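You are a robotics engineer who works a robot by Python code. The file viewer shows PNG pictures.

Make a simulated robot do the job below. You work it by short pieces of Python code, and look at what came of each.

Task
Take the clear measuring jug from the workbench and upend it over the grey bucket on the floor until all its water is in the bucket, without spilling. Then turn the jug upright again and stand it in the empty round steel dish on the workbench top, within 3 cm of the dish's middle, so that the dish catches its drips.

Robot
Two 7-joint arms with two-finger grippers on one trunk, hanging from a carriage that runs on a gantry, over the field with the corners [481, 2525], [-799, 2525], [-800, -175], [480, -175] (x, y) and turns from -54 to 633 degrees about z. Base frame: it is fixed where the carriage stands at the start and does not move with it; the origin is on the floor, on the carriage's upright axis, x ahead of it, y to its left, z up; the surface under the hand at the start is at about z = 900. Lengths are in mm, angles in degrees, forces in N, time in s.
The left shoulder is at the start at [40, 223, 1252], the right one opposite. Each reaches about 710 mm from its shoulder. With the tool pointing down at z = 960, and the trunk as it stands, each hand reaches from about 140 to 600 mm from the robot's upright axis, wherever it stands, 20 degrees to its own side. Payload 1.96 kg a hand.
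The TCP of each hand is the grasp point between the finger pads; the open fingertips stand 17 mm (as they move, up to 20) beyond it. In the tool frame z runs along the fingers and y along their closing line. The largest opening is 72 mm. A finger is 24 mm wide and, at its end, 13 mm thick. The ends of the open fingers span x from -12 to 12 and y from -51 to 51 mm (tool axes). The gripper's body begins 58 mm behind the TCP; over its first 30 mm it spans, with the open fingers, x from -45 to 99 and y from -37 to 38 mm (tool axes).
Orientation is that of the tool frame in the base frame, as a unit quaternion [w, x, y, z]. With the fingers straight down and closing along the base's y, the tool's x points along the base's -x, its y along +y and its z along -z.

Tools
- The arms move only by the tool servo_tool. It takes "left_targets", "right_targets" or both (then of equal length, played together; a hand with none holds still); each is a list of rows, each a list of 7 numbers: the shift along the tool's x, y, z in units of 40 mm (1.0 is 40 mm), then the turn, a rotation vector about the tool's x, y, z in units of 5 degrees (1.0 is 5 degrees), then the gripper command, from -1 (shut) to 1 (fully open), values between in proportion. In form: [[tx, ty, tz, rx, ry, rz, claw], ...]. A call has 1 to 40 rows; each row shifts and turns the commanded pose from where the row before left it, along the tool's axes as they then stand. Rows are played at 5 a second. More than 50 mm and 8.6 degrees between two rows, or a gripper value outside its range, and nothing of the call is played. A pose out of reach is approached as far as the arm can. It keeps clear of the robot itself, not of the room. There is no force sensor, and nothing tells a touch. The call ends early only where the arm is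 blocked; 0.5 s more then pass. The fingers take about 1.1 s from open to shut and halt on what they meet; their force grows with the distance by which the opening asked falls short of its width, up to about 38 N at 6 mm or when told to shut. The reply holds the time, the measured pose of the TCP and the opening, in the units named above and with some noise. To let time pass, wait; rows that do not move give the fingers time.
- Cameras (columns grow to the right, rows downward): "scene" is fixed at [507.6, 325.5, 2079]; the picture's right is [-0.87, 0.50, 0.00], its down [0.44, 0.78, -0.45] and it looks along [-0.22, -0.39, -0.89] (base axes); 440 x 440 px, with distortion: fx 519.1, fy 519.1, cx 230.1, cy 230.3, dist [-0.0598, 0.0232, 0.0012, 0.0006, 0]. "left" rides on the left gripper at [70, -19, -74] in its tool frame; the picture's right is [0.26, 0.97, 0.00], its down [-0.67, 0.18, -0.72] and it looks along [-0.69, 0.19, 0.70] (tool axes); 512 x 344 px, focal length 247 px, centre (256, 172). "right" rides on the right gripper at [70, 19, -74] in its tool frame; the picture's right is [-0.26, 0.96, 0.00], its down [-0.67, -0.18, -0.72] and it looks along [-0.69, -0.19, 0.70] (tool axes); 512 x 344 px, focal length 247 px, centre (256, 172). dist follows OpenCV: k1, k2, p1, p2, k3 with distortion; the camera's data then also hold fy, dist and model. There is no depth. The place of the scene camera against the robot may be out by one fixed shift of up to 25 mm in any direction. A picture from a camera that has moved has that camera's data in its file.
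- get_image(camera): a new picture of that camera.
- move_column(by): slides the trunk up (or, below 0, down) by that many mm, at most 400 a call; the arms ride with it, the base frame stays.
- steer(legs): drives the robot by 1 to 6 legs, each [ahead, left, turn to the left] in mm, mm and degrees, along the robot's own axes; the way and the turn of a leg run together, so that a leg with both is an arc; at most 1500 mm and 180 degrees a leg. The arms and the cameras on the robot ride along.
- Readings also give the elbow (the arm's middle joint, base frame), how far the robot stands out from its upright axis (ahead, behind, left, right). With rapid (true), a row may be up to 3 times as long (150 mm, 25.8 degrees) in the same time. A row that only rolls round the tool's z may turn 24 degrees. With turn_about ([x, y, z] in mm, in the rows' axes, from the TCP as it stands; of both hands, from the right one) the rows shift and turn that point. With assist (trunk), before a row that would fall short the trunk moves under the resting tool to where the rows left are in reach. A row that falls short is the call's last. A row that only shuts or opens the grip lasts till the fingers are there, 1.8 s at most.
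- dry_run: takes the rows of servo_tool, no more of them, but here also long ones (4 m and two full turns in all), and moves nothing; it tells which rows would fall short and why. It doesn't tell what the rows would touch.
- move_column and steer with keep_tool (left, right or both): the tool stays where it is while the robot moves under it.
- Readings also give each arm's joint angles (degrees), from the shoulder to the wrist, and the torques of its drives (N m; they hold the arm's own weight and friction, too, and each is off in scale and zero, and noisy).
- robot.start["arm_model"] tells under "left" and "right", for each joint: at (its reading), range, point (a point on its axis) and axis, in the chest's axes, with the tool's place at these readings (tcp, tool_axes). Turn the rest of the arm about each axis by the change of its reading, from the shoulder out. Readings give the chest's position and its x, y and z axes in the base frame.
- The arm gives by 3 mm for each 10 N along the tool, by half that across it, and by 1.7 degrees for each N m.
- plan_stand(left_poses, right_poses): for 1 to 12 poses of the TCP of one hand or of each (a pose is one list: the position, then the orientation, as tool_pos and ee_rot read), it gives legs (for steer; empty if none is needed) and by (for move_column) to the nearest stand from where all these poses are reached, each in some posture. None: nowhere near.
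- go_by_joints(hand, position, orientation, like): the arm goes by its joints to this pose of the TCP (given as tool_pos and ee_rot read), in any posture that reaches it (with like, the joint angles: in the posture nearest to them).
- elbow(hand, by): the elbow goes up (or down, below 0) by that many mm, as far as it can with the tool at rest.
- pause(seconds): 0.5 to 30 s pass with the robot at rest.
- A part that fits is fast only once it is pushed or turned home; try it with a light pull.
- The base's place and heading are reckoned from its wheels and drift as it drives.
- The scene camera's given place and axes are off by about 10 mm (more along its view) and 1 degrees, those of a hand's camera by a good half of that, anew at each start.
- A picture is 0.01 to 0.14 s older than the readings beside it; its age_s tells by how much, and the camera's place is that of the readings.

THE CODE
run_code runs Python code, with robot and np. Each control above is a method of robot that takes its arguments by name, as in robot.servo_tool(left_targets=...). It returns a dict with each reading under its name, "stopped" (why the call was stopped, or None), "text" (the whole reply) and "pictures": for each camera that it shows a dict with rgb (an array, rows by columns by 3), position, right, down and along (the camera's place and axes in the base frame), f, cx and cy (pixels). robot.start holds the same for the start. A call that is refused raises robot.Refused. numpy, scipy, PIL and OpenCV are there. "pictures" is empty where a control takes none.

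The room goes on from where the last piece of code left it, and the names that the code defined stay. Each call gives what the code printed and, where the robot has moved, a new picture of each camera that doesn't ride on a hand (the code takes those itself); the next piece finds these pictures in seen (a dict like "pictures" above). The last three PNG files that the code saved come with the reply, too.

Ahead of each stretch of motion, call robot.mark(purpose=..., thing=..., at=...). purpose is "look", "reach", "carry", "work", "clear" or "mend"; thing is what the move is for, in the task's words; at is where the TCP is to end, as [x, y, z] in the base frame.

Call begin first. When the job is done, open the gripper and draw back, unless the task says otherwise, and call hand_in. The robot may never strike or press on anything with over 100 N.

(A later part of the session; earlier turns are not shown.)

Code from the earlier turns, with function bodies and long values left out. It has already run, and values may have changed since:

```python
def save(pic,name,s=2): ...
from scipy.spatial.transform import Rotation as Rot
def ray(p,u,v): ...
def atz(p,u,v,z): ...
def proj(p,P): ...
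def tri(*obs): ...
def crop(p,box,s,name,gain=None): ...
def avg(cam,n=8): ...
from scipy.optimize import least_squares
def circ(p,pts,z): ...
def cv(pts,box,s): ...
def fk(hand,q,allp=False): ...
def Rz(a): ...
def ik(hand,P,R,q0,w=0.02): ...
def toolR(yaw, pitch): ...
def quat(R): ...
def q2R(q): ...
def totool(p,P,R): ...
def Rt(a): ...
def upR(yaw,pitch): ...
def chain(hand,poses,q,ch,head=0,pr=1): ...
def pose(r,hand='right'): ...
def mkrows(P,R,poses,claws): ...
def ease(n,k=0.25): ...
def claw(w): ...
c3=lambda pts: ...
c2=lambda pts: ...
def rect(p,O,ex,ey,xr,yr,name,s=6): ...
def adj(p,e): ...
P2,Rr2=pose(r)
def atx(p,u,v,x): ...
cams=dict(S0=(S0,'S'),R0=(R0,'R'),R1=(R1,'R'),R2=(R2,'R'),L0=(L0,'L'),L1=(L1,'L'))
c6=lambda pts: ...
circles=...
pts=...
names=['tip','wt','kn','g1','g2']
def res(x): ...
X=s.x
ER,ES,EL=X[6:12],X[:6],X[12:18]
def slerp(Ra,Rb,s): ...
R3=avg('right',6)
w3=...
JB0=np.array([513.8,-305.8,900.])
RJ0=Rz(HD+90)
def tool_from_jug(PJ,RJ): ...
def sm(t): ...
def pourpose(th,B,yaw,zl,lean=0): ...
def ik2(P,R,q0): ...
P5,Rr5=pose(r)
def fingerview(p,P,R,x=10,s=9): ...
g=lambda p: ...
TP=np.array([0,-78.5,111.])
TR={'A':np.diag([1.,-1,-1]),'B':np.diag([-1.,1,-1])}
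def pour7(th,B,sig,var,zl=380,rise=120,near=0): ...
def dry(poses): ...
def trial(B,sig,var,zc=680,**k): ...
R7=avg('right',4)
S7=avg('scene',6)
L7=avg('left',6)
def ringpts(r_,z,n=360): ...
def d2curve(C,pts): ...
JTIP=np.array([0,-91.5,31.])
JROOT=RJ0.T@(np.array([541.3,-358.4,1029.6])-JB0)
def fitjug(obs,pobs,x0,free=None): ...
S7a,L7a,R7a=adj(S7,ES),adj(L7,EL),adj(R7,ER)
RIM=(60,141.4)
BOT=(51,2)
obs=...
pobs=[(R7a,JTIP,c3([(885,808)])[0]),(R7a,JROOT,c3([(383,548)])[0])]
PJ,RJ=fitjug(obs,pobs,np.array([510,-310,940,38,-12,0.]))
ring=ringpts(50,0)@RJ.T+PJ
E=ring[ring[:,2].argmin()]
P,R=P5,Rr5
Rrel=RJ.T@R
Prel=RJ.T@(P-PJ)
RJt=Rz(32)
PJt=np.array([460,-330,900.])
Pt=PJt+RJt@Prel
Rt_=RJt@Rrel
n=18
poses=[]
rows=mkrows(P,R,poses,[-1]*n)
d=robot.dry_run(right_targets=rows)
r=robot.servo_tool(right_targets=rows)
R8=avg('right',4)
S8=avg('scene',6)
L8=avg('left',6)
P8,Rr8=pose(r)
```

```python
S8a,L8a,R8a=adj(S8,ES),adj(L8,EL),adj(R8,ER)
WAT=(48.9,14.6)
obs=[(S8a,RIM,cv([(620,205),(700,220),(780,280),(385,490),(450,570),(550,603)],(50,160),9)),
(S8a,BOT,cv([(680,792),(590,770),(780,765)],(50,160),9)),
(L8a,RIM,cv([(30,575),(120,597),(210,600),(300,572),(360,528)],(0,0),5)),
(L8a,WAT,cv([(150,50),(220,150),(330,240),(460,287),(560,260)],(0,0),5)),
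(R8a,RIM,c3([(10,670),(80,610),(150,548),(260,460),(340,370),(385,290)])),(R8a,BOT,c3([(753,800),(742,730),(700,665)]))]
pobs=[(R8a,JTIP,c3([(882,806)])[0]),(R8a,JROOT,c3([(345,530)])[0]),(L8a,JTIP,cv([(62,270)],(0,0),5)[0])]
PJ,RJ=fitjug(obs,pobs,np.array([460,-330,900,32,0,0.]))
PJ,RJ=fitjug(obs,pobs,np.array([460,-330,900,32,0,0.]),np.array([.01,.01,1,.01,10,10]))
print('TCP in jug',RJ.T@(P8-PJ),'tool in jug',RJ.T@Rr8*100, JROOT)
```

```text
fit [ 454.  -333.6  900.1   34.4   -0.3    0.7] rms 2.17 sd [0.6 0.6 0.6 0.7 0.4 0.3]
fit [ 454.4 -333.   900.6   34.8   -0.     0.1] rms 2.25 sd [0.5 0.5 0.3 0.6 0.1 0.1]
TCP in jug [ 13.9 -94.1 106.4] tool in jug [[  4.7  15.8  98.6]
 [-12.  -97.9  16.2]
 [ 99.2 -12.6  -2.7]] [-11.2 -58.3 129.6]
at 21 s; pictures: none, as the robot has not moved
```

```python
from scipy.interpolate import CubicSpline, PchipInterpolator
PJ=np.array([454.2,-333.2,900.]); RJ=Rz(34.6)
P,R=P8,Rr8; W0=RJ.T@(P-PJ)
Rtop=RJ@TR['A']
W=np.array([W0,[-15,-96.5,106.5],[-42,-97,112],[-52,-95,145],[-35,-88,178],[0,-79,186]]); tk=np.array([0,0.16,0.30,0.5,0.74,1])
sp=CubicSpline(tk,W,bc_type='clamped'); n=24
poses=[(P,R)]*2; cl=[claw(24)]*2
for i in range(1,n+1):
    t=i/n; a=np.interp((t-0.24)/0.76,np.linspace(0,1,41),np.r_[0,ease(40,0.3)])
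    poses.append((PJ+RJ@sp(t),slerp(R,Rtop,a))); cl.append(claw(24+(64-24)*sm((t-0.66)/0.25)))
    pp,rr=poses[-1]; print(i,sp(t),'tip',RJ.T@(pp+rr@[0,0,20]-PJ),round((cl[-1]+1)*36))
rows=mkrows(P,R,poses,cl); d=robot.dry_run(right_targets=rows); print(d['text'])
assert 'every row' in d['text']
robot.mark(purpose='mend',thing='clear measuring jug',at=(PJ+RJ@TP).round().tolist())
r=robot.servo_tool(right_targets=rows); print(r['text'])
R9=avg('right',6); S9=avg('scene',6); L9=avg('left',6); P9,Rr9=pose(r)
crop(R9,(0,0,512,344),3,'a.png',(0.5,99.8)); crop(L9,(0,0,220,200),5,'b.png',(1,99.5))
```

```text
1 [ 11.7 -94.2 106.9] tip [ 31.4 -90.9 106.3] 24
2 [  4.1 -95.  106.7] tip [ 23.8 -91.7 106.1] 24
3 [ -6.  -95.9 106.5] tip [ 13.7 -92.5 105.9] 24
4 [-16.6 -96.6 106.5] tip [  3.1 -93.3 106. ] 24
5 [-26.2 -97.  107. ] tip [ -6.5 -93.7 106.4] 24
6 [-34.3 -97.1 108.4] tip [-14.6 -93.8 107.8] 24
7 [-40.9 -97.  111.2] tip [-21.2 -93.7 110.2] 24
8 [-45.8 -96.8 115.9] tip [-26.2 -93.6 113.8] 24
9 [-49.1 -96.6 122.1] tip [-29.7 -93.3 118.5] 24
10 [-51.1 -96.2 129.4] tip [-32.1 -93.1 123.9] 24
11 [-52.  -95.6 137.2] tip [-33.7 -92.7 129.8] 24
12 [-52. -95. 145.] tip [-34.6 -92.2 135.6] 24
13 [-51.3 -94.2 152.4] tip [-34.9 -91.6 141.1] 24
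14 [-49.8 -93.3 159.1] tip [-34.7 -90.9 146.2] 24
15 [-47.4 -92.1 165.2] tip [-33.8 -90.  150.7] 24
16 [-44.  -90.8 170.6] tip [-32.  -89.  154.7] 24
17 [-39.4 -89.3 175.1] tip [-29.2 -87.7 158. ] 28
18 [-33.5 -87.6 178.8] tip [-25.1 -86.3 160.6] 36
19 [-26.4 -85.6 181.5] tip [-20.1 -84.7 162.6] 46
20 [-19.  -83.7 183.5] tip [-14.6 -83.  164. ] 55
21 [-11.8 -81.9 184.8] tip [ -9.2 -81.5 165. ] 62
22 [ -5.8 -80.4 185.5] tip [ -4.6 -80.2 165.6] 64
23 [ -1.6 -79.4 185.9] tip [ -1.3 -79.3 165.9] 64
24 [  0. -79. 186.] tip [  0. -79. 166.] 64
rows 26 max step 10.638457167621702 6.195574405717989
every row is in reach
time_s: 26.9
left_tool_pos: [400.3, -137.1, 1167.6]
left_ee_rot: [0.0, 0.001, 1.0, 0.0]
left_gripper_width: 71.8
left_joint angles: [143.8, -6.3, 52.1, 89.5, 44.0, -53.7, 10.0]
left_joint torques: [9.41, 5.72, 2.06, -5.01, -0.01, -0.1, -0.01]
left_elbow: [236.1, 35.7, 1446.3]
right_tool_pos: [499.3, -397.0, 1086.4]
right_ee_rot: [0.002, 0.956, 0.295, -0.002]
right_gripper_width: 63.8
right_joint angles: [135.1, 5.6, 0.5, 85.0, 7.1, -50.0, 136.6]
right_joint torques: [13.6, -1.33, 0.54, -4.65, 0.1, 0.13, 0.0]
right_elbow: [274.9, -383.2, 1412.2]
right joints allow a turn about the tool's z of: [80.0, -360.0]
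trunk travel left (down, up): [-575.0, 265.0]
robot x, y, heading: [29.6, -134.7, -0.4]
stands out: [566.0, 94.0, 281.0, 306.0]
chest position: [31.1, -135.9, 1249.0]
chest axes: [[1.0, -0.0014, 0.0], [0.0014, 1.0, 0.0], [0.0, 0.0, 1.0]]
at 27 s; pictures: scene, a.png, b.png
```

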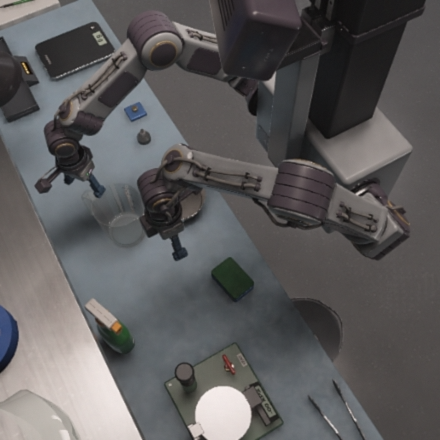

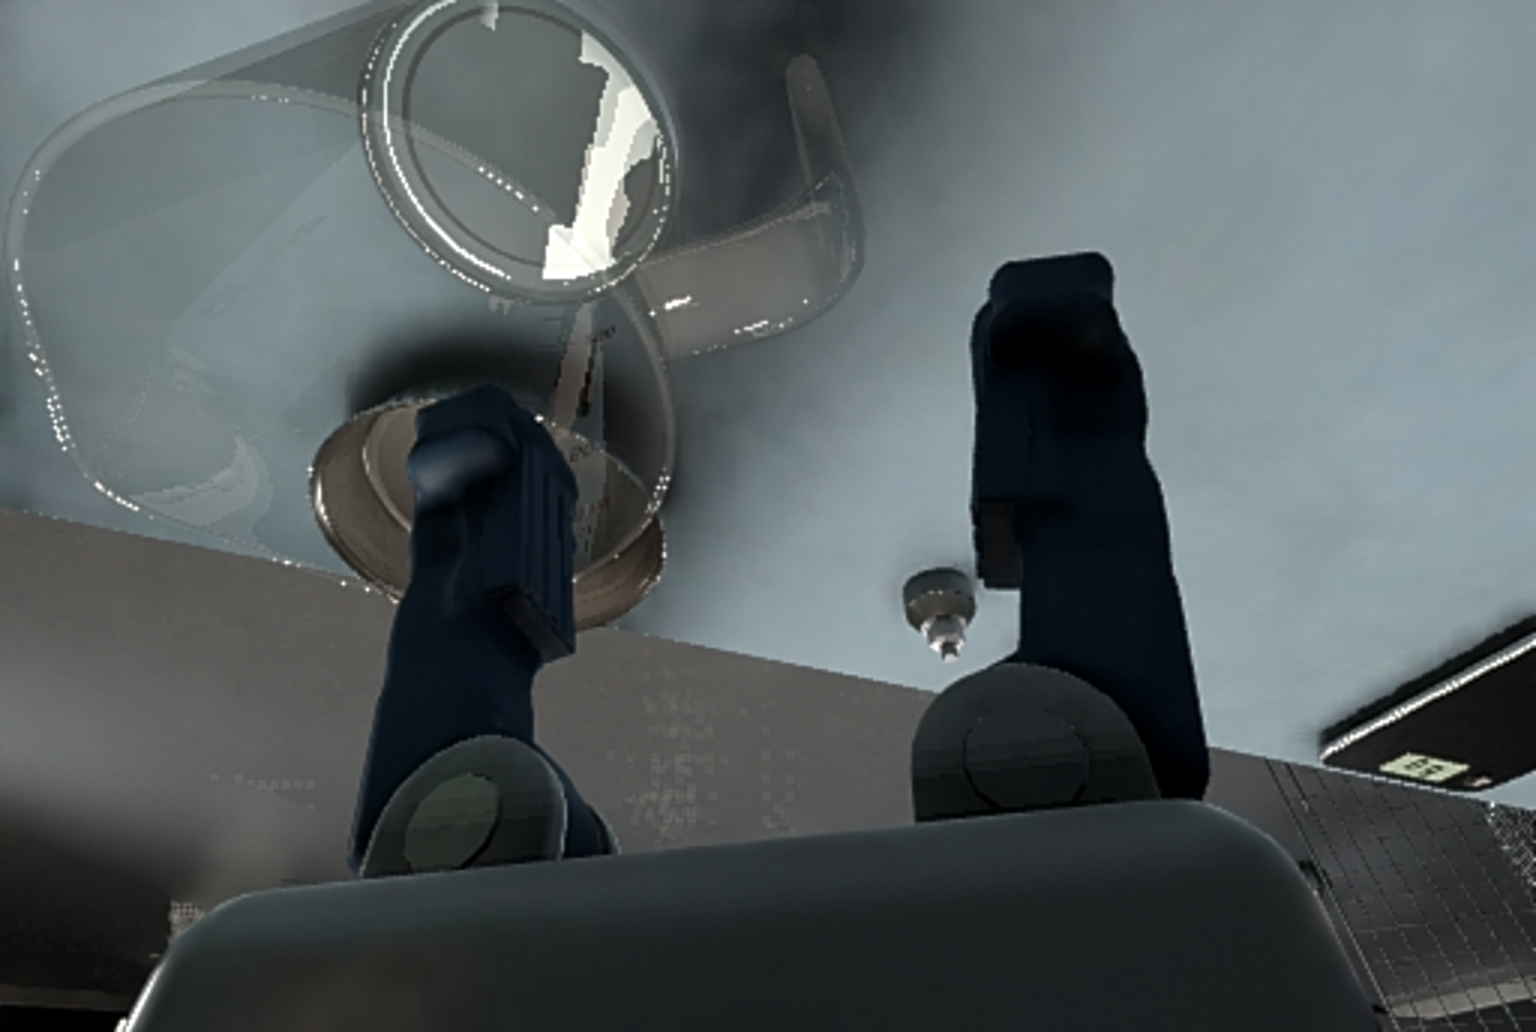

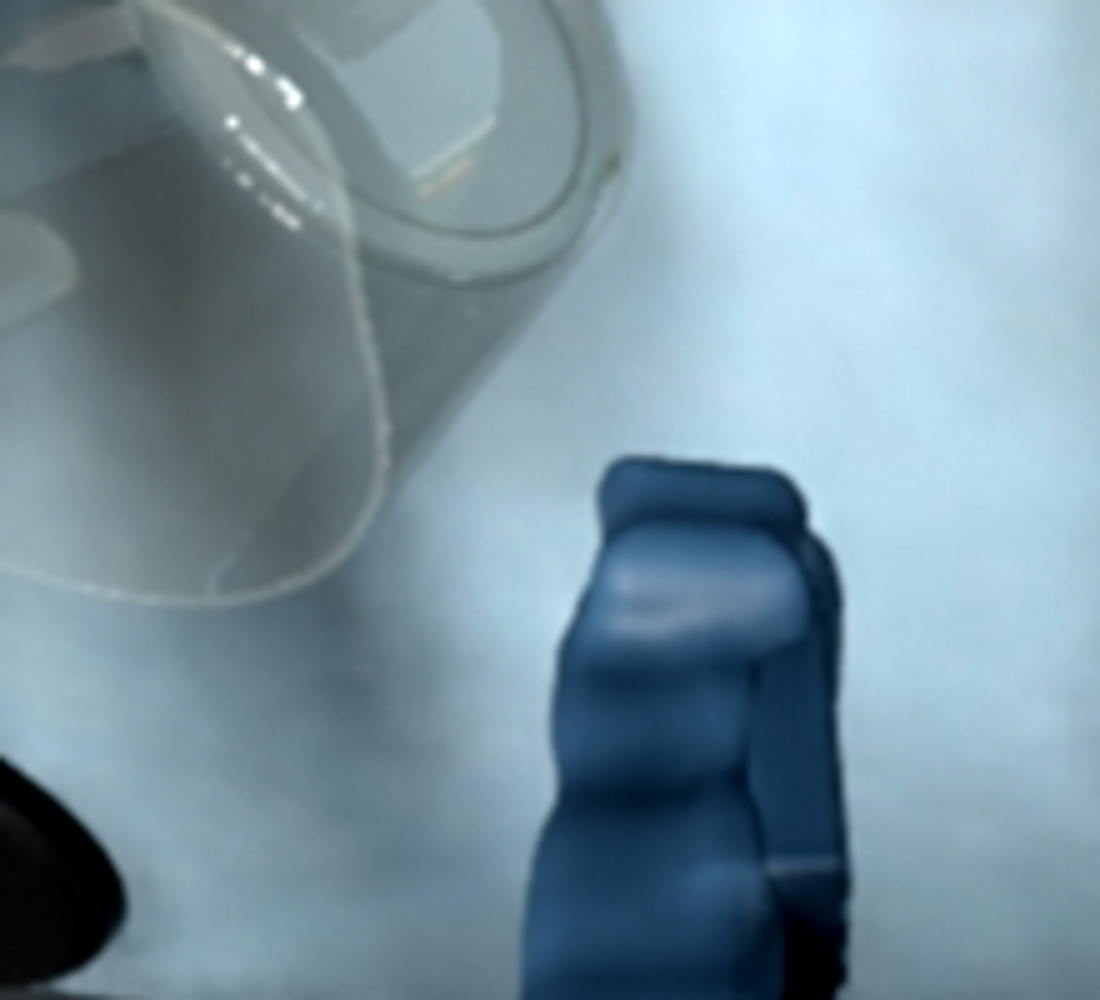

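```python
crop(255*(R9['rgb']/255)**0.7,(190,5,300,135),8,'a.png',(1,99))
crop(255*(R9['rgb']/255)**0.7,(0,0,240,210),5,'b.png',(1,99))
crop(255*(R8['rgb']/255)**0.7,(90,95,320,285),5,'c.png',(3,97))
```

```text
at 27 s; pictures: a.png, b.png, c.png
```

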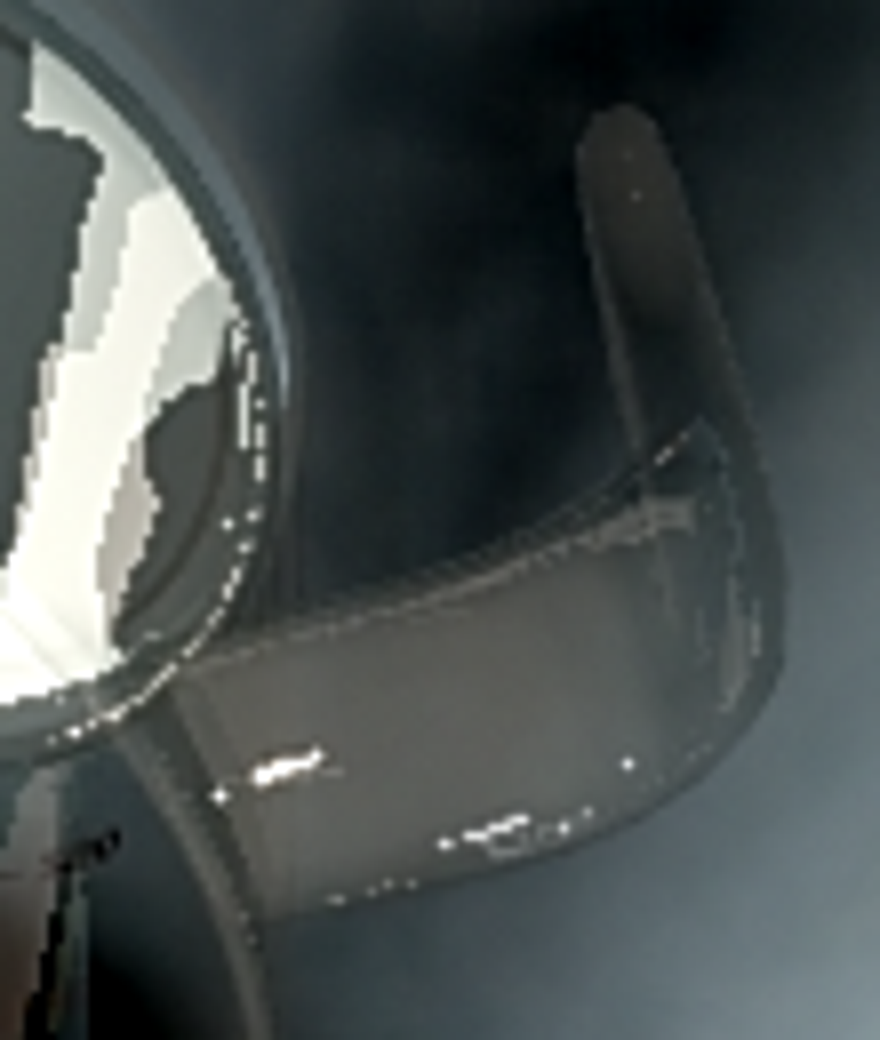

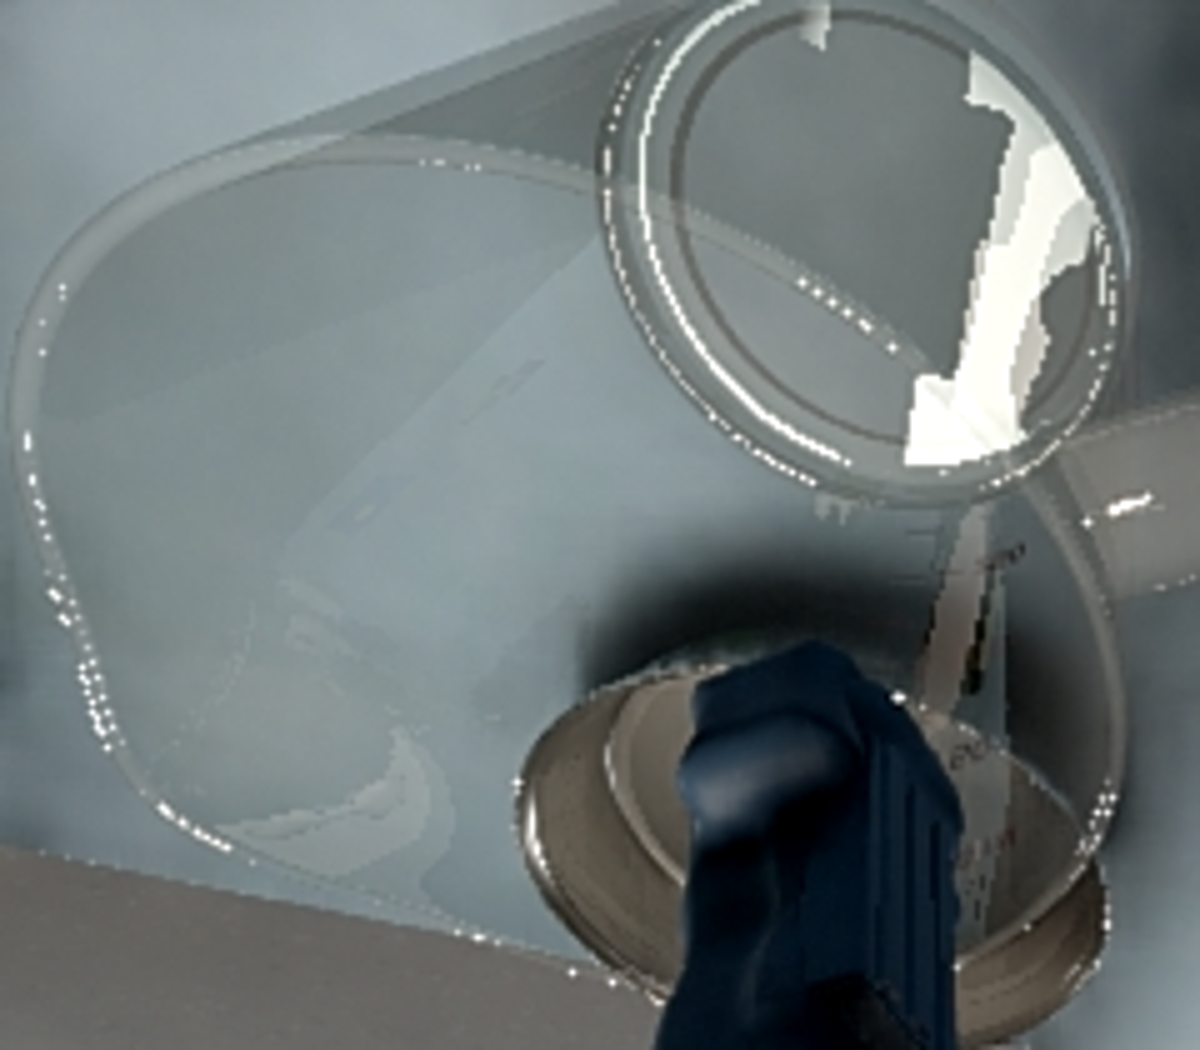

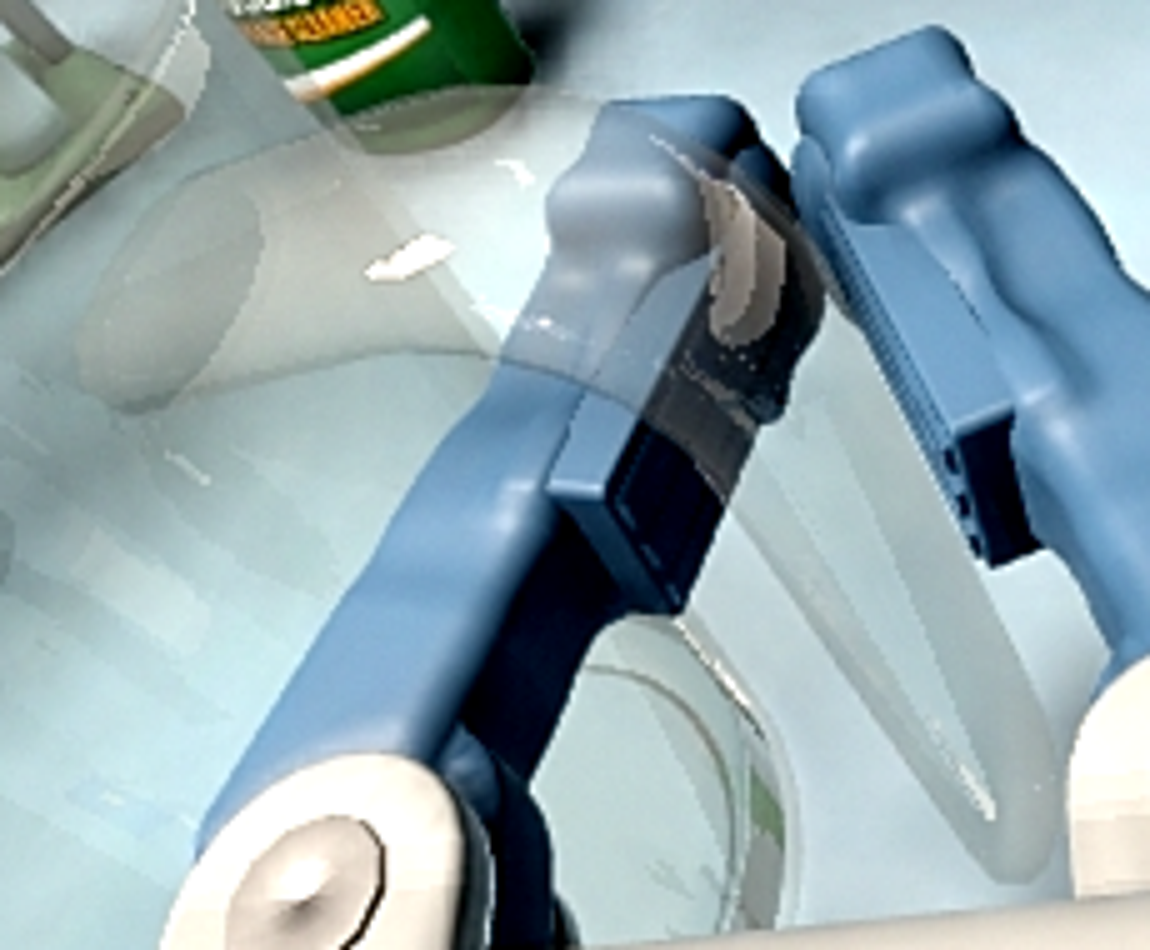

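```python
cams.update(R3=(R3,'R'),R8=(R8,'R'),R9=(R9,'R'),L9=(L9,'L'),S8=(S8,'S'))
c5=lambda p:cv(p,(0,0),5)
circ2=[('R9','rim2',c5([(320,145),(420,150),(520,166),(700,222),(820,288),(900,347),(1060,520),(1105,630),(1118,750),(1085,860),(1020,930),(620,982),(480,937)])),
('R9','wat2',c5([(603,180),(625,85),(625,290),(710,415),(810,480),(930,497),(1040,462),(1105,360),(1112,280)])),
('R9','drim',c5([(517,800),(545,725),(610,688),(700,663),(560,920),(640,990),(1108,920),(1060,1005)])),
('R8','rim2',c3([(10,670),(80,610),(150,548),(260,460),(340,370),(385,290)])),('R8','bot2',c3([(753,800),(742,730),(700,665)])),
('L9','rim2',c5([(30,578),(120,599),(210,603),(300,577),(360,532)])),('L9','wat2',c5([(150,50),(220,150),(330,240),(460,285),(560,258)])),
('S8','rim2',cv([(620,208),(700,223),(780,283),(388,490),(452,568),(550,603)],(50,160),9)),('S8','bot2',cv([(680,792),(590,770),(780,765)],(50,160),9)),
('R3','wat',w3)]
jp=[('R9',2,'tip',cv([(622,150)],(190,5),8)[0]),('R8',2,'tip',cv([(1008,835)],(90,95),5)[0]),('L9',2,'tip',c5([(42,268)])[0]),
('R2',1,'tip',c3([(773,355)])[0]),('R3',1,'tip',c3([(811,615)])[0]),('L1',1,'tip',c6([(308,562)])[0]),('R0',1,'tip',cv([(175,552)],(255,145),7)[0]),
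('R9',2,'root',cv([(232,790)],(190,5),8)[0]),('R8',2,'root',cv([(178,295)],(90,95),5)[0]),('R2',1,'root',cv([(195,50)],(120,0),7)[0])]
pts2=[p for p in pts if p[1]!='tip']+[('R9','wt',c3([(949,655)])[0])]
x1=np.r_[X[:31],454,-333,34.6,38.5,92,33,59,132,X[34:],8.5,20.5,-15]
def res2(x):
    E=dict(S=x[0:6],R=x[6:12],L=x[12:18]); C={k:adj(p,E[c]) for k,(p,c) in cams.items()}
    jx,jy,zb,rb,zw,rw,zr,rr,dx,dy,dz,drr,dbr=x[18:31]; kx,ky,y2,y1,tr_,tz,rr_,rz_=x[31:39]
    cd=dict(bot=(jx,jy,zb+2,rb),wat=(jx,jy,zw,rw),rim=(jx,jy,zr,rr),bot2=(kx,ky,zb+2,rb),wat2=(kx,ky,zw,rw),rim2=(kx,ky,zr,rr),drim=(dx,dy,dz,drr),dbot=(dx,dy,zb+3,dbr))
    out=[]
    for k,n,pp in circles+circ2:
        cx,cy,z,rad=cd[n]
        for u,v in pp:
            Q=atz(C[k],u,v,z); out.append((np.linalg.norm(Q[:2]-[cx,cy])-rad)/max(1.0,np.linalg.norm(Q-C[k]['position'])/C[k]['f']))
    for k,n,uv in pts2:
        i=39+3*(names.index(n)-1); out+=list((proj(C[k],x[i:i+3])[0]-uv)/1.5)
    for k,j,n,uv in jp:
        O,RJ_=(np.array([jx,jy,zb]),Rz(y1)) if j==1 else (np.array([kx,ky,zb]),Rz(y2))
        out+=list((proj(C[k],O+RJ_@([0,-tr_,tz] if n=='tip' else [0,-rr_,rz_]))[0]-uv)/(1.5 if n=='tip' else 3))
    w,py,pz=x[-3:]; T=totool(C['R2'],P2,Rr2)
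    for Pt,uv in (((w,-py,pz),(571,572)),((-w,-py,pz),(617,645)),((w,py,pz),(917,513)),((-w,py,pz),(930,596))): out+=list((proj(T,np.array(Pt))[0]-c3([uv])[0])/1.0)
    out+=[(py-20)/1.0]
    out+=list(x[0:3]/15)+list(x[3:6]/0.8)+list(x[6:9]/3.5)+list(x[9:12]/0.5)+list(x[12:15]/3.5)+list(x[15:18]/0.5)+[(zb-900)/4]
    return np.array(out)
s=least_squares(res2,x1,loss='soft_l1'); X2=s.x
sd=np.sqrt(np.diag(np.linalg.inv(s.jac.T@s.jac)))
print('S',X2[:6],'R',X2[6:12],sd[6:12],'L',X2[12:18]); print('jug',X2[18:26],sd[18:26]); print('dish',X2[26:31],sd[26:31]); print('jug2',X2[31:39],sd[31:39]); print('pad',X2[-3:]); print('rms',np.sqrt(np.mean(s.fun**2)))
ER,ES,EL=X2[6:12],X2[:6],X2[12:18]
PJ=np.array([X2[31],X2[32],X2[20]]); RJ=Rz(X2[33]); print('TCP in jug',RJ.T@(P9-PJ))
rect(adj(R9,ER),PJ,RJ@[0,-1,0],RJ@[0,0,1],(30,130),(10,160),'a.png')
rect(adj(R9,ER),PJ+[0,0,X2[38]],RJ@[0,-1,0],RJ@[1,0,0],(-80,120),(-70,70),'b.png',5)
rect(adj(R8,ER),PJ+[0,0,X2[38]],RJ@[0,-1,0],RJ@[1,0,0],(20,120),(-40,40),'c.png',8)
```

```text
S [  1.6 -17.8 -35.4  -0.5  -0.4   0. ] R [-0.9  4.  -0.6  0.   0.7 -0.7] [0.3 0.7 0.9 0.1 0.1 0.1] L [10.   1.9 -6.3  0.3  0.3 -0.5]
jug [ 511.6 -302.7  903.7   52.4  918.8   47.4 1045.    59.6] [0.5 0.8 1.2 0.9 1.1 0.6 0.5 0.4]
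dish [ 299.7 -342.4  940.4   74.8   64. ] [0.6 0.5 0.9 0.4 0.7]
jug2 [ 452.8 -330.5   35.6   38.6   93.3   31.2   57.8  130. ] [0.7 0.5 1.2 0.8 0.8 2.3 1.6 2. ]
pad [  7.6  20.7 -20.5]
rms 1.1160192212805822
TCP in jug [ -0.9 -81.2 182.7]
at 27 s; pictures: a.png, b.png, c.png
```

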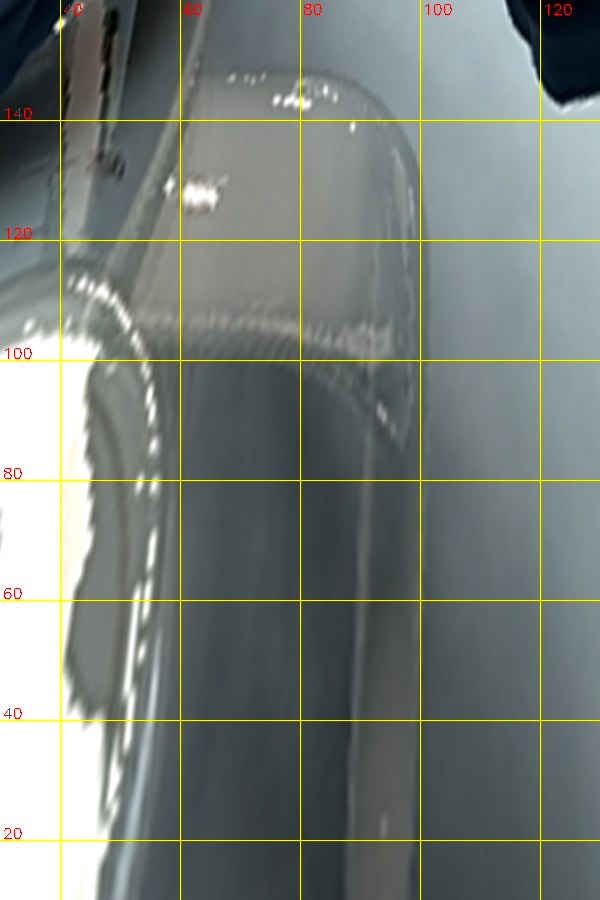

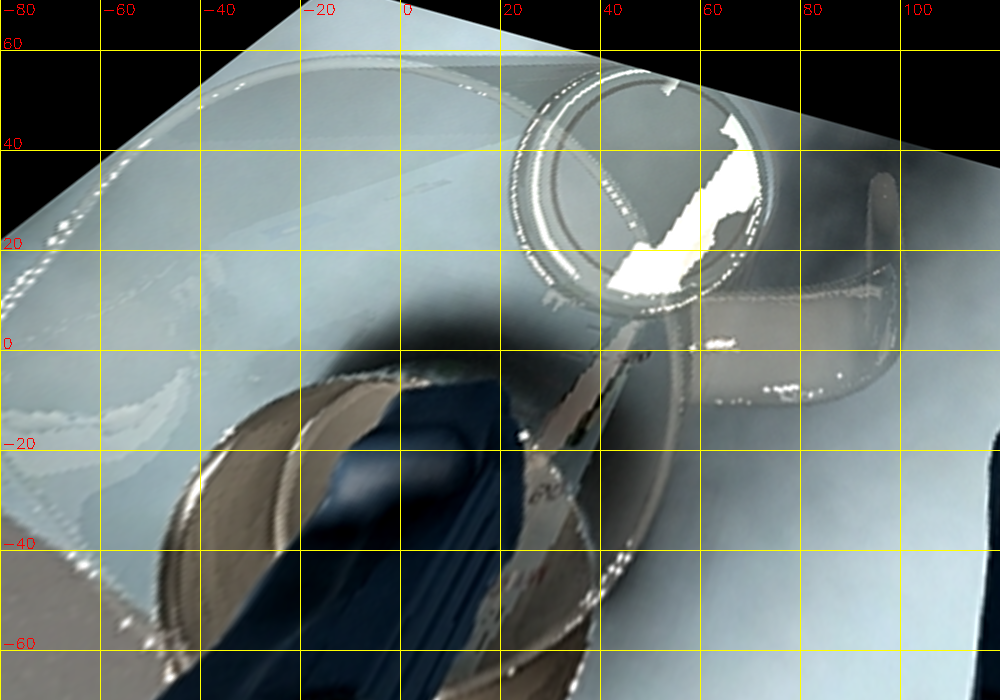

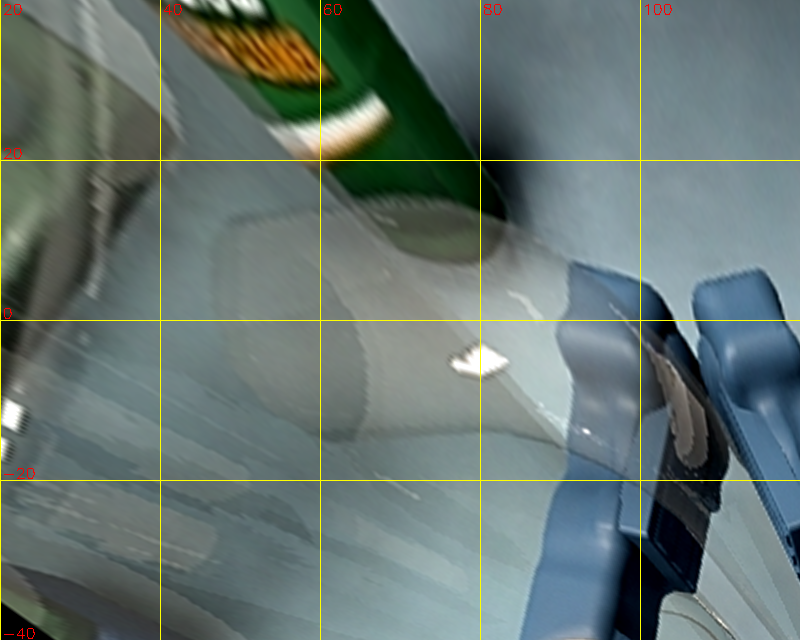

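```python
Rx=lambda a:Rot.from_euler('x',a,degrees=True).as_matrix()
TP=np.array([0.3,-78.7,110.]); TRA=Rx(2.8)@TR['A']
Pg2=PJ+RJ@TP; Rg2=RJ@TRA
P,R=P9,Rr9; ss=ease(10,0.35)
poses=[(P+(Pg2-P)*s,slerp(R,Rg2,min(1,2*s))) for s in ss]
rows=mkrows(P,R,poses,[claw(70)]*len(ss))
robot.mark(purpose='reach',thing='clear measuring jug',at=Pg2.round().tolist())
r=robot.servo_tool(right_targets=rows); print(r['text'])
R10=avg('right',6); P10,Rr10=pose(r); print(RJ.T@(P10-PJ))
crop(255*(R10['rgb']/255)**0.7,(0,0,512,344),3,'a.png',(0.5,99.8))
rect(adj(R10,ER),PJ+[0,0,X2[38]],RJ@[0,-1,0],RJ@[1,0,0],(20,140),(-40,40),'b.png',8)
```

```text
rows 10 max step 9.706817934246178 0.8649752480614474
time_s: 29.3
left_tool_pos: [400.3, -137.1, 1167.6]
left_ee_rot: [0.0, 0.001, 1.0, 0.0]
left_gripper_width: 71.8
left_joint angles: [143.8, -6.3, 52.1, 89.5, 44.0, -53.7, 10.0]
left_joint torques: [9.82, 5.54, 2.11, -5.26, -0.01, -0.07, 0.04]
left_elbow: [236.1, 35.7, 1446.3]
right_tool_pos: [497.5, -395.3, 1014.6]
right_ee_rot: [-0.024, 0.951, 0.308, -0.008]
right_gripper_width: 70.1
right_joint angles: [124.2, 8.0, 2.1, 82.2, 5.6, -43.6, 135.0]
right_joint torques: [13.74, -0.6, 0.85, -4.05, 0.0, 0.15, 0.0]
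right_elbow: [300.4, -396.0, 1369.5]
right joints allow a turn about the tool's z of: [80.0, -360.0]
trunk travel left (down, up): [-575.0, 265.0]
robot x, y, heading: [29.6, -134.7, -0.4]
stands out: [566.0, 94.0, 281.0, 307.0]
chest position: [31.1, -135.9, 1249.0]
chest axes: [[1.0, -0.0014, 0.0], [0.0014, 1.0, 0.0], [0.0, 0.0, 1.0]]
[ -1.4 -78.7 110.9]
at 29 s; pictures: scene, a.png, b.png
```

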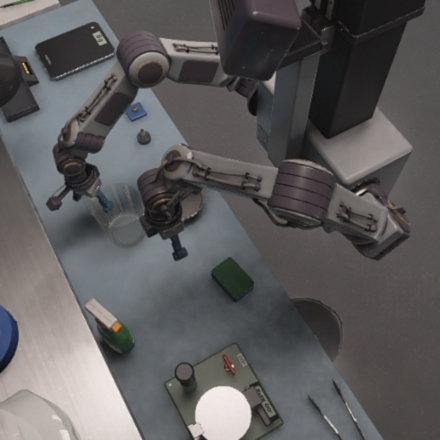

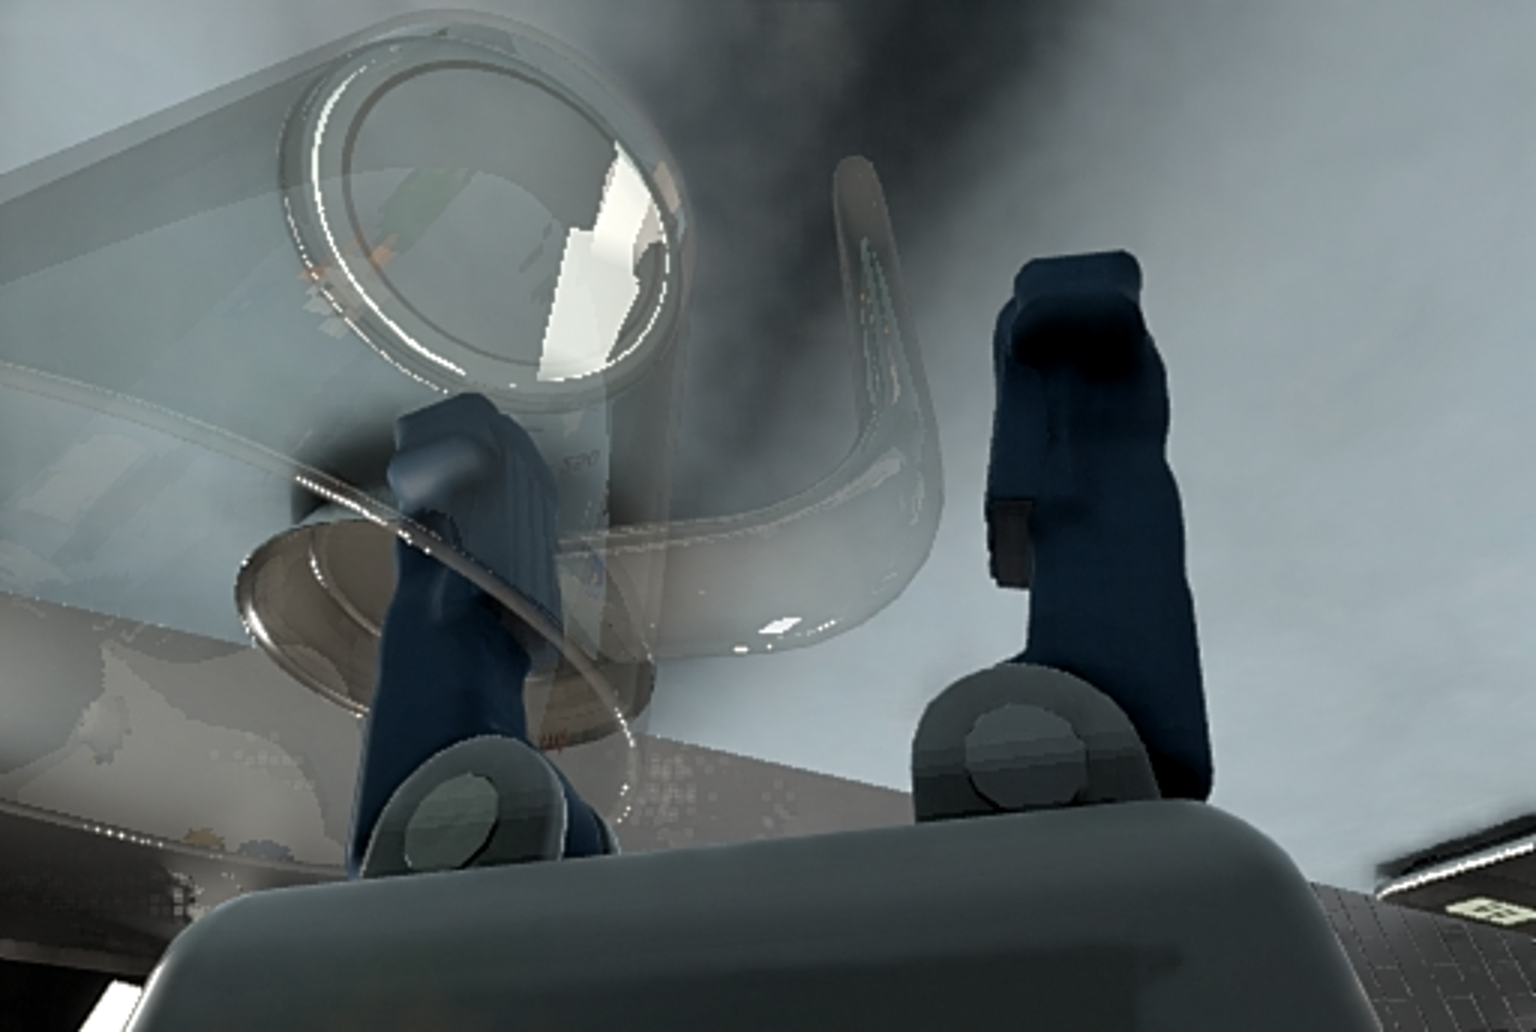

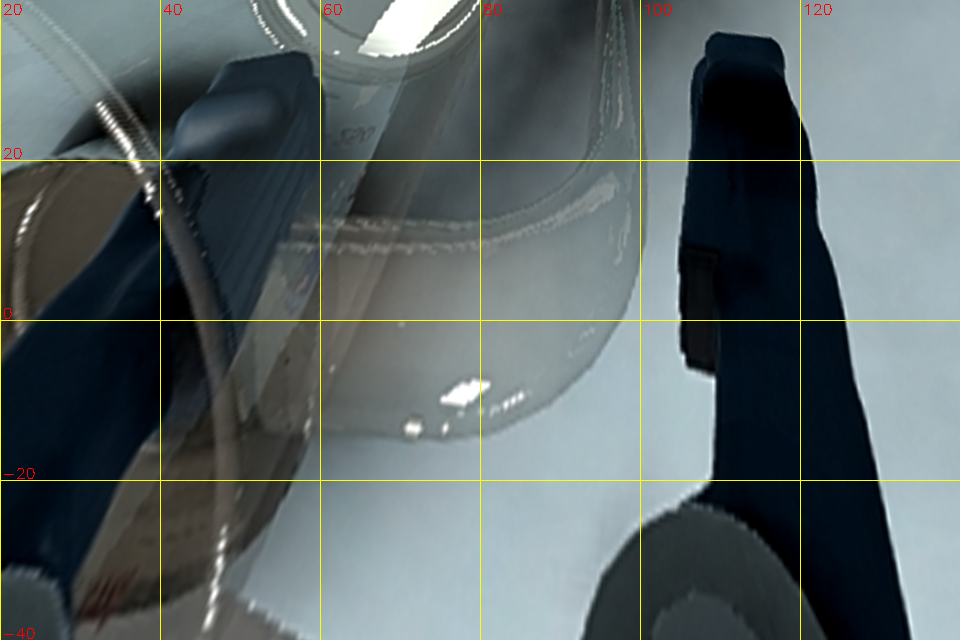

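```python
robot.mark(purpose='reach',thing='clear measuring jug',at=Pg2.round().tolist())
r=robot.servo_tool(right_targets=[[1.5/40,0,0.5/40,0,0,0,claw(58)],[0,0,0,0,0,0,claw(50)],[0,0,0,0,0,0,claw(43)],[0,0,0,0,0,0,claw(36)],[0,0,0,0,0,0,-1]]); print(r['text'])
R11=avg('right',6); P11,Rr11=pose(r); print(RJ.T@(P11-PJ))
crop(255*(R11['rgb']/255)**0.7,(0,0,512,344),3,'a.png',(0.5,99.8))
```

```text
time_s: 31.1
left_tool_pos: [400.3, -137.2, 1167.6]
left_ee_rot: [0.0, 0.001, 1.0, 0.0]
left_gripper_width: 71.8
left_joint angles: [143.8, -6.3, 52.1, 89.5, 44.0, -53.7, 10.0]
left_joint torques: [9.93, 5.15, 2.05, -5.15, 0.01, -0.08, 0.02]
left_elbow: [236.1, 35.7, 1446.3]
right_tool_pos: [500.5, -392.9, 1013.0]
right_ee_rot: [-0.023, 0.951, 0.308, -0.007]
right_gripper_width: 49.6
right_joint angles: [123.8, 7.8, 2.3, 81.8, 5.8, -43.6, 135.1]
right_joint torques: [14.54, -1.01, 1.01, -4.62, -0.16, -0.07, -0.01]
right_elbow: [302.1, -395.4, 1370.5]
right joints allow a turn about the tool's z of: [80.0, -360.0]
trunk travel left (down, up): [-575.0, 265.0]
robot x, y, heading: [29.6, -134.7, -0.4]
stands out: [567.0, 94.0, 281.0, 306.0]
chest position: [31.1, -136.0, 1249.0]
chest axes: [[1.0, -0.0014, 0.0], [0.0014, 1.0, 0.0], [0.0, 0.0, 1.0]]
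[  2.5 -78.5 109.3]
at 31 s; pictures: scene, a.png
```

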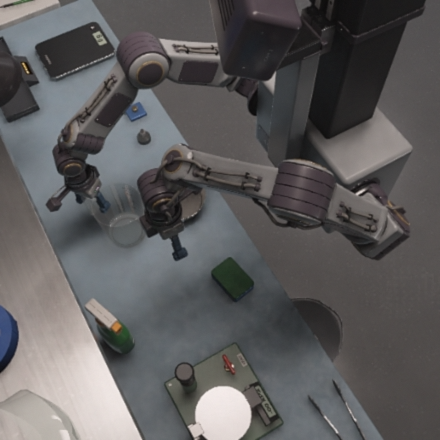

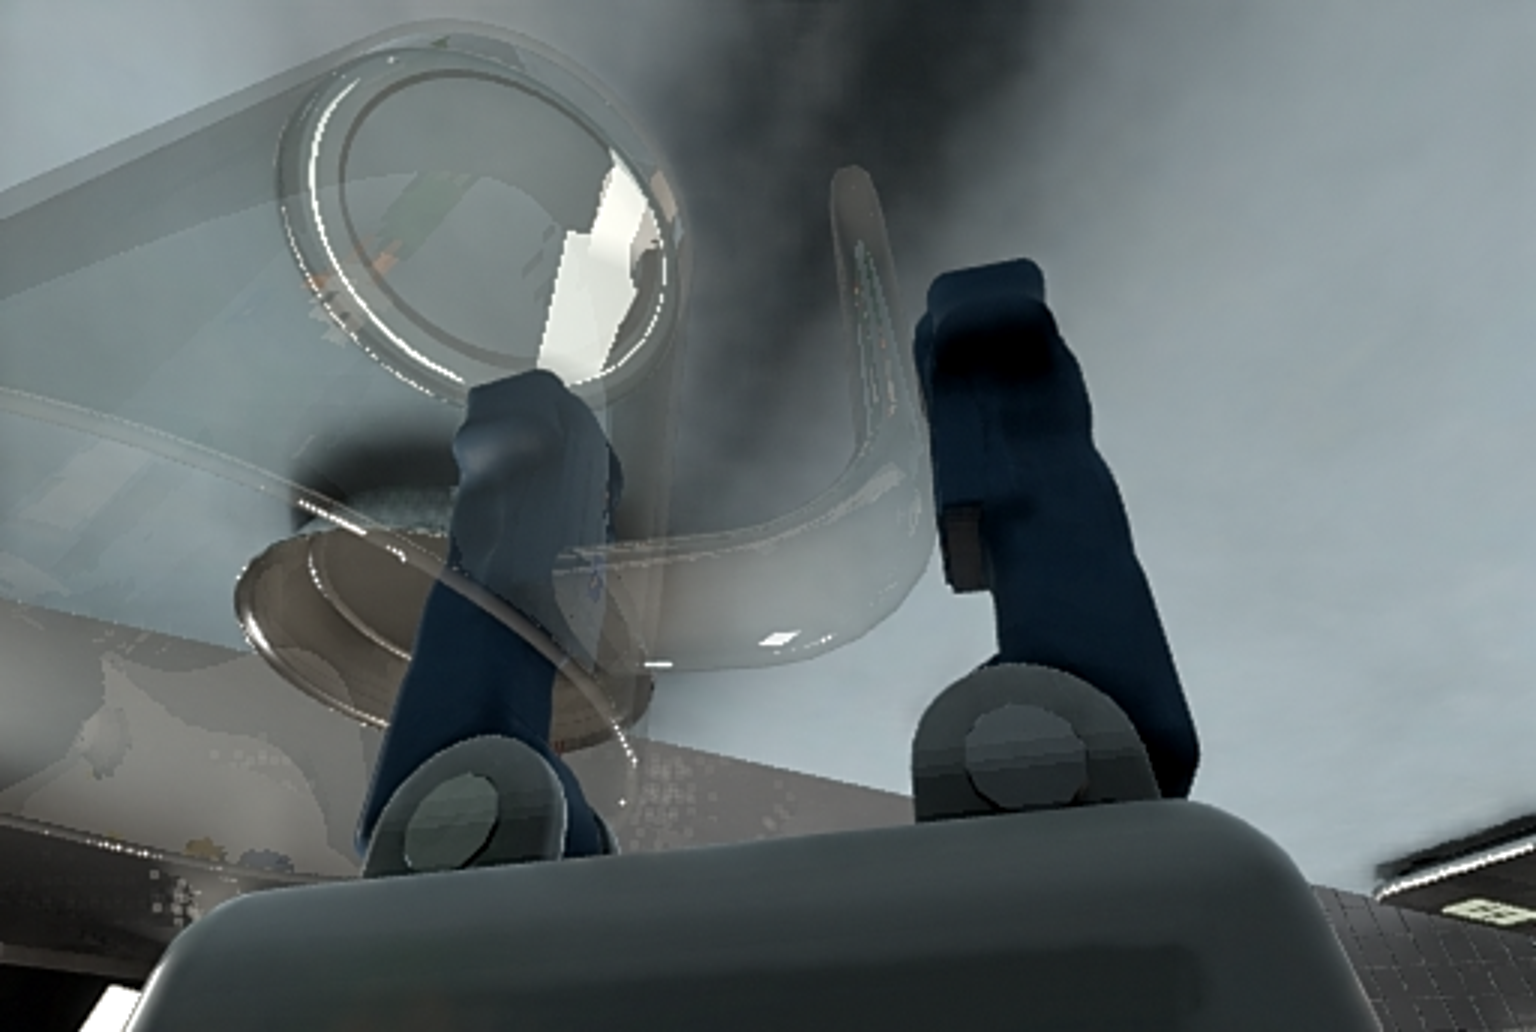

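```python
P,R=P11,Rr11
rows=mkrows(P,R,[(P+[0,0,h],R) for h in (2,7,13,16)],[-1]*4)
robot.mark(purpose='carry',thing='clear measuring jug',at=(P+[0,0,16]).round().tolist())
r=robot.servo_tool(right_targets=rows); print(r['text'])
R12=avg('right',6); P12,Rr12=pose(r)
crop(255*(R12['rgb']/255)**0.7,(0,0,512,344),3,'a.png',(0.5,99.8))
```

```text
rows 4 max step 6.000000000000002 0.0
time_s: 32.3
left_tool_pos: [400.2, -137.1, 1167.6]
left_ee_rot: [0.0, 0.001, 1.0, 0.0]
left_gripper_width: 71.8
left_joint angles: [143.8, -6.3, 52.1, 89.5, 44.0, -53.7, 10.0]
left_joint torques: [9.8, 5.22, 2.02, -5.3, 0.01, -0.1, -0.02]
left_elbow: [236.1, 35.7, 1446.3]
right_tool_pos: [500.4, -393.2, 1028.5]
right_ee_rot: [-0.024, 0.951, 0.309, -0.006]
right_gripper_width: 49.6
right_joint angles: [126.4, 8.0, 2.3, 82.7, 6.1, -45.1, 134.8]
right_joint torques: [15.48, -0.52, 1.15, -4.66, -0.23, -0.15, -0.04]
right_elbow: [294.9, -393.3, 1377.9]
right joints allow a turn about the tool's z of: [80.0, -360.0]
trunk travel left (down, up): [-575.0, 265.0]
robot x, y, heading: [29.6, -134.7, -0.4]
stands out: [567.0, 94.0, 281.0, 307.0]
chest position: [31.0, -135.9, 1249.0]
chest axes: [[1.0, -0.0014, -0.0001], [0.0014, 1.0, 0.0], [0.0001, 0.0, 1.0]]
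at 32 s; pictures: scene, a.png
```

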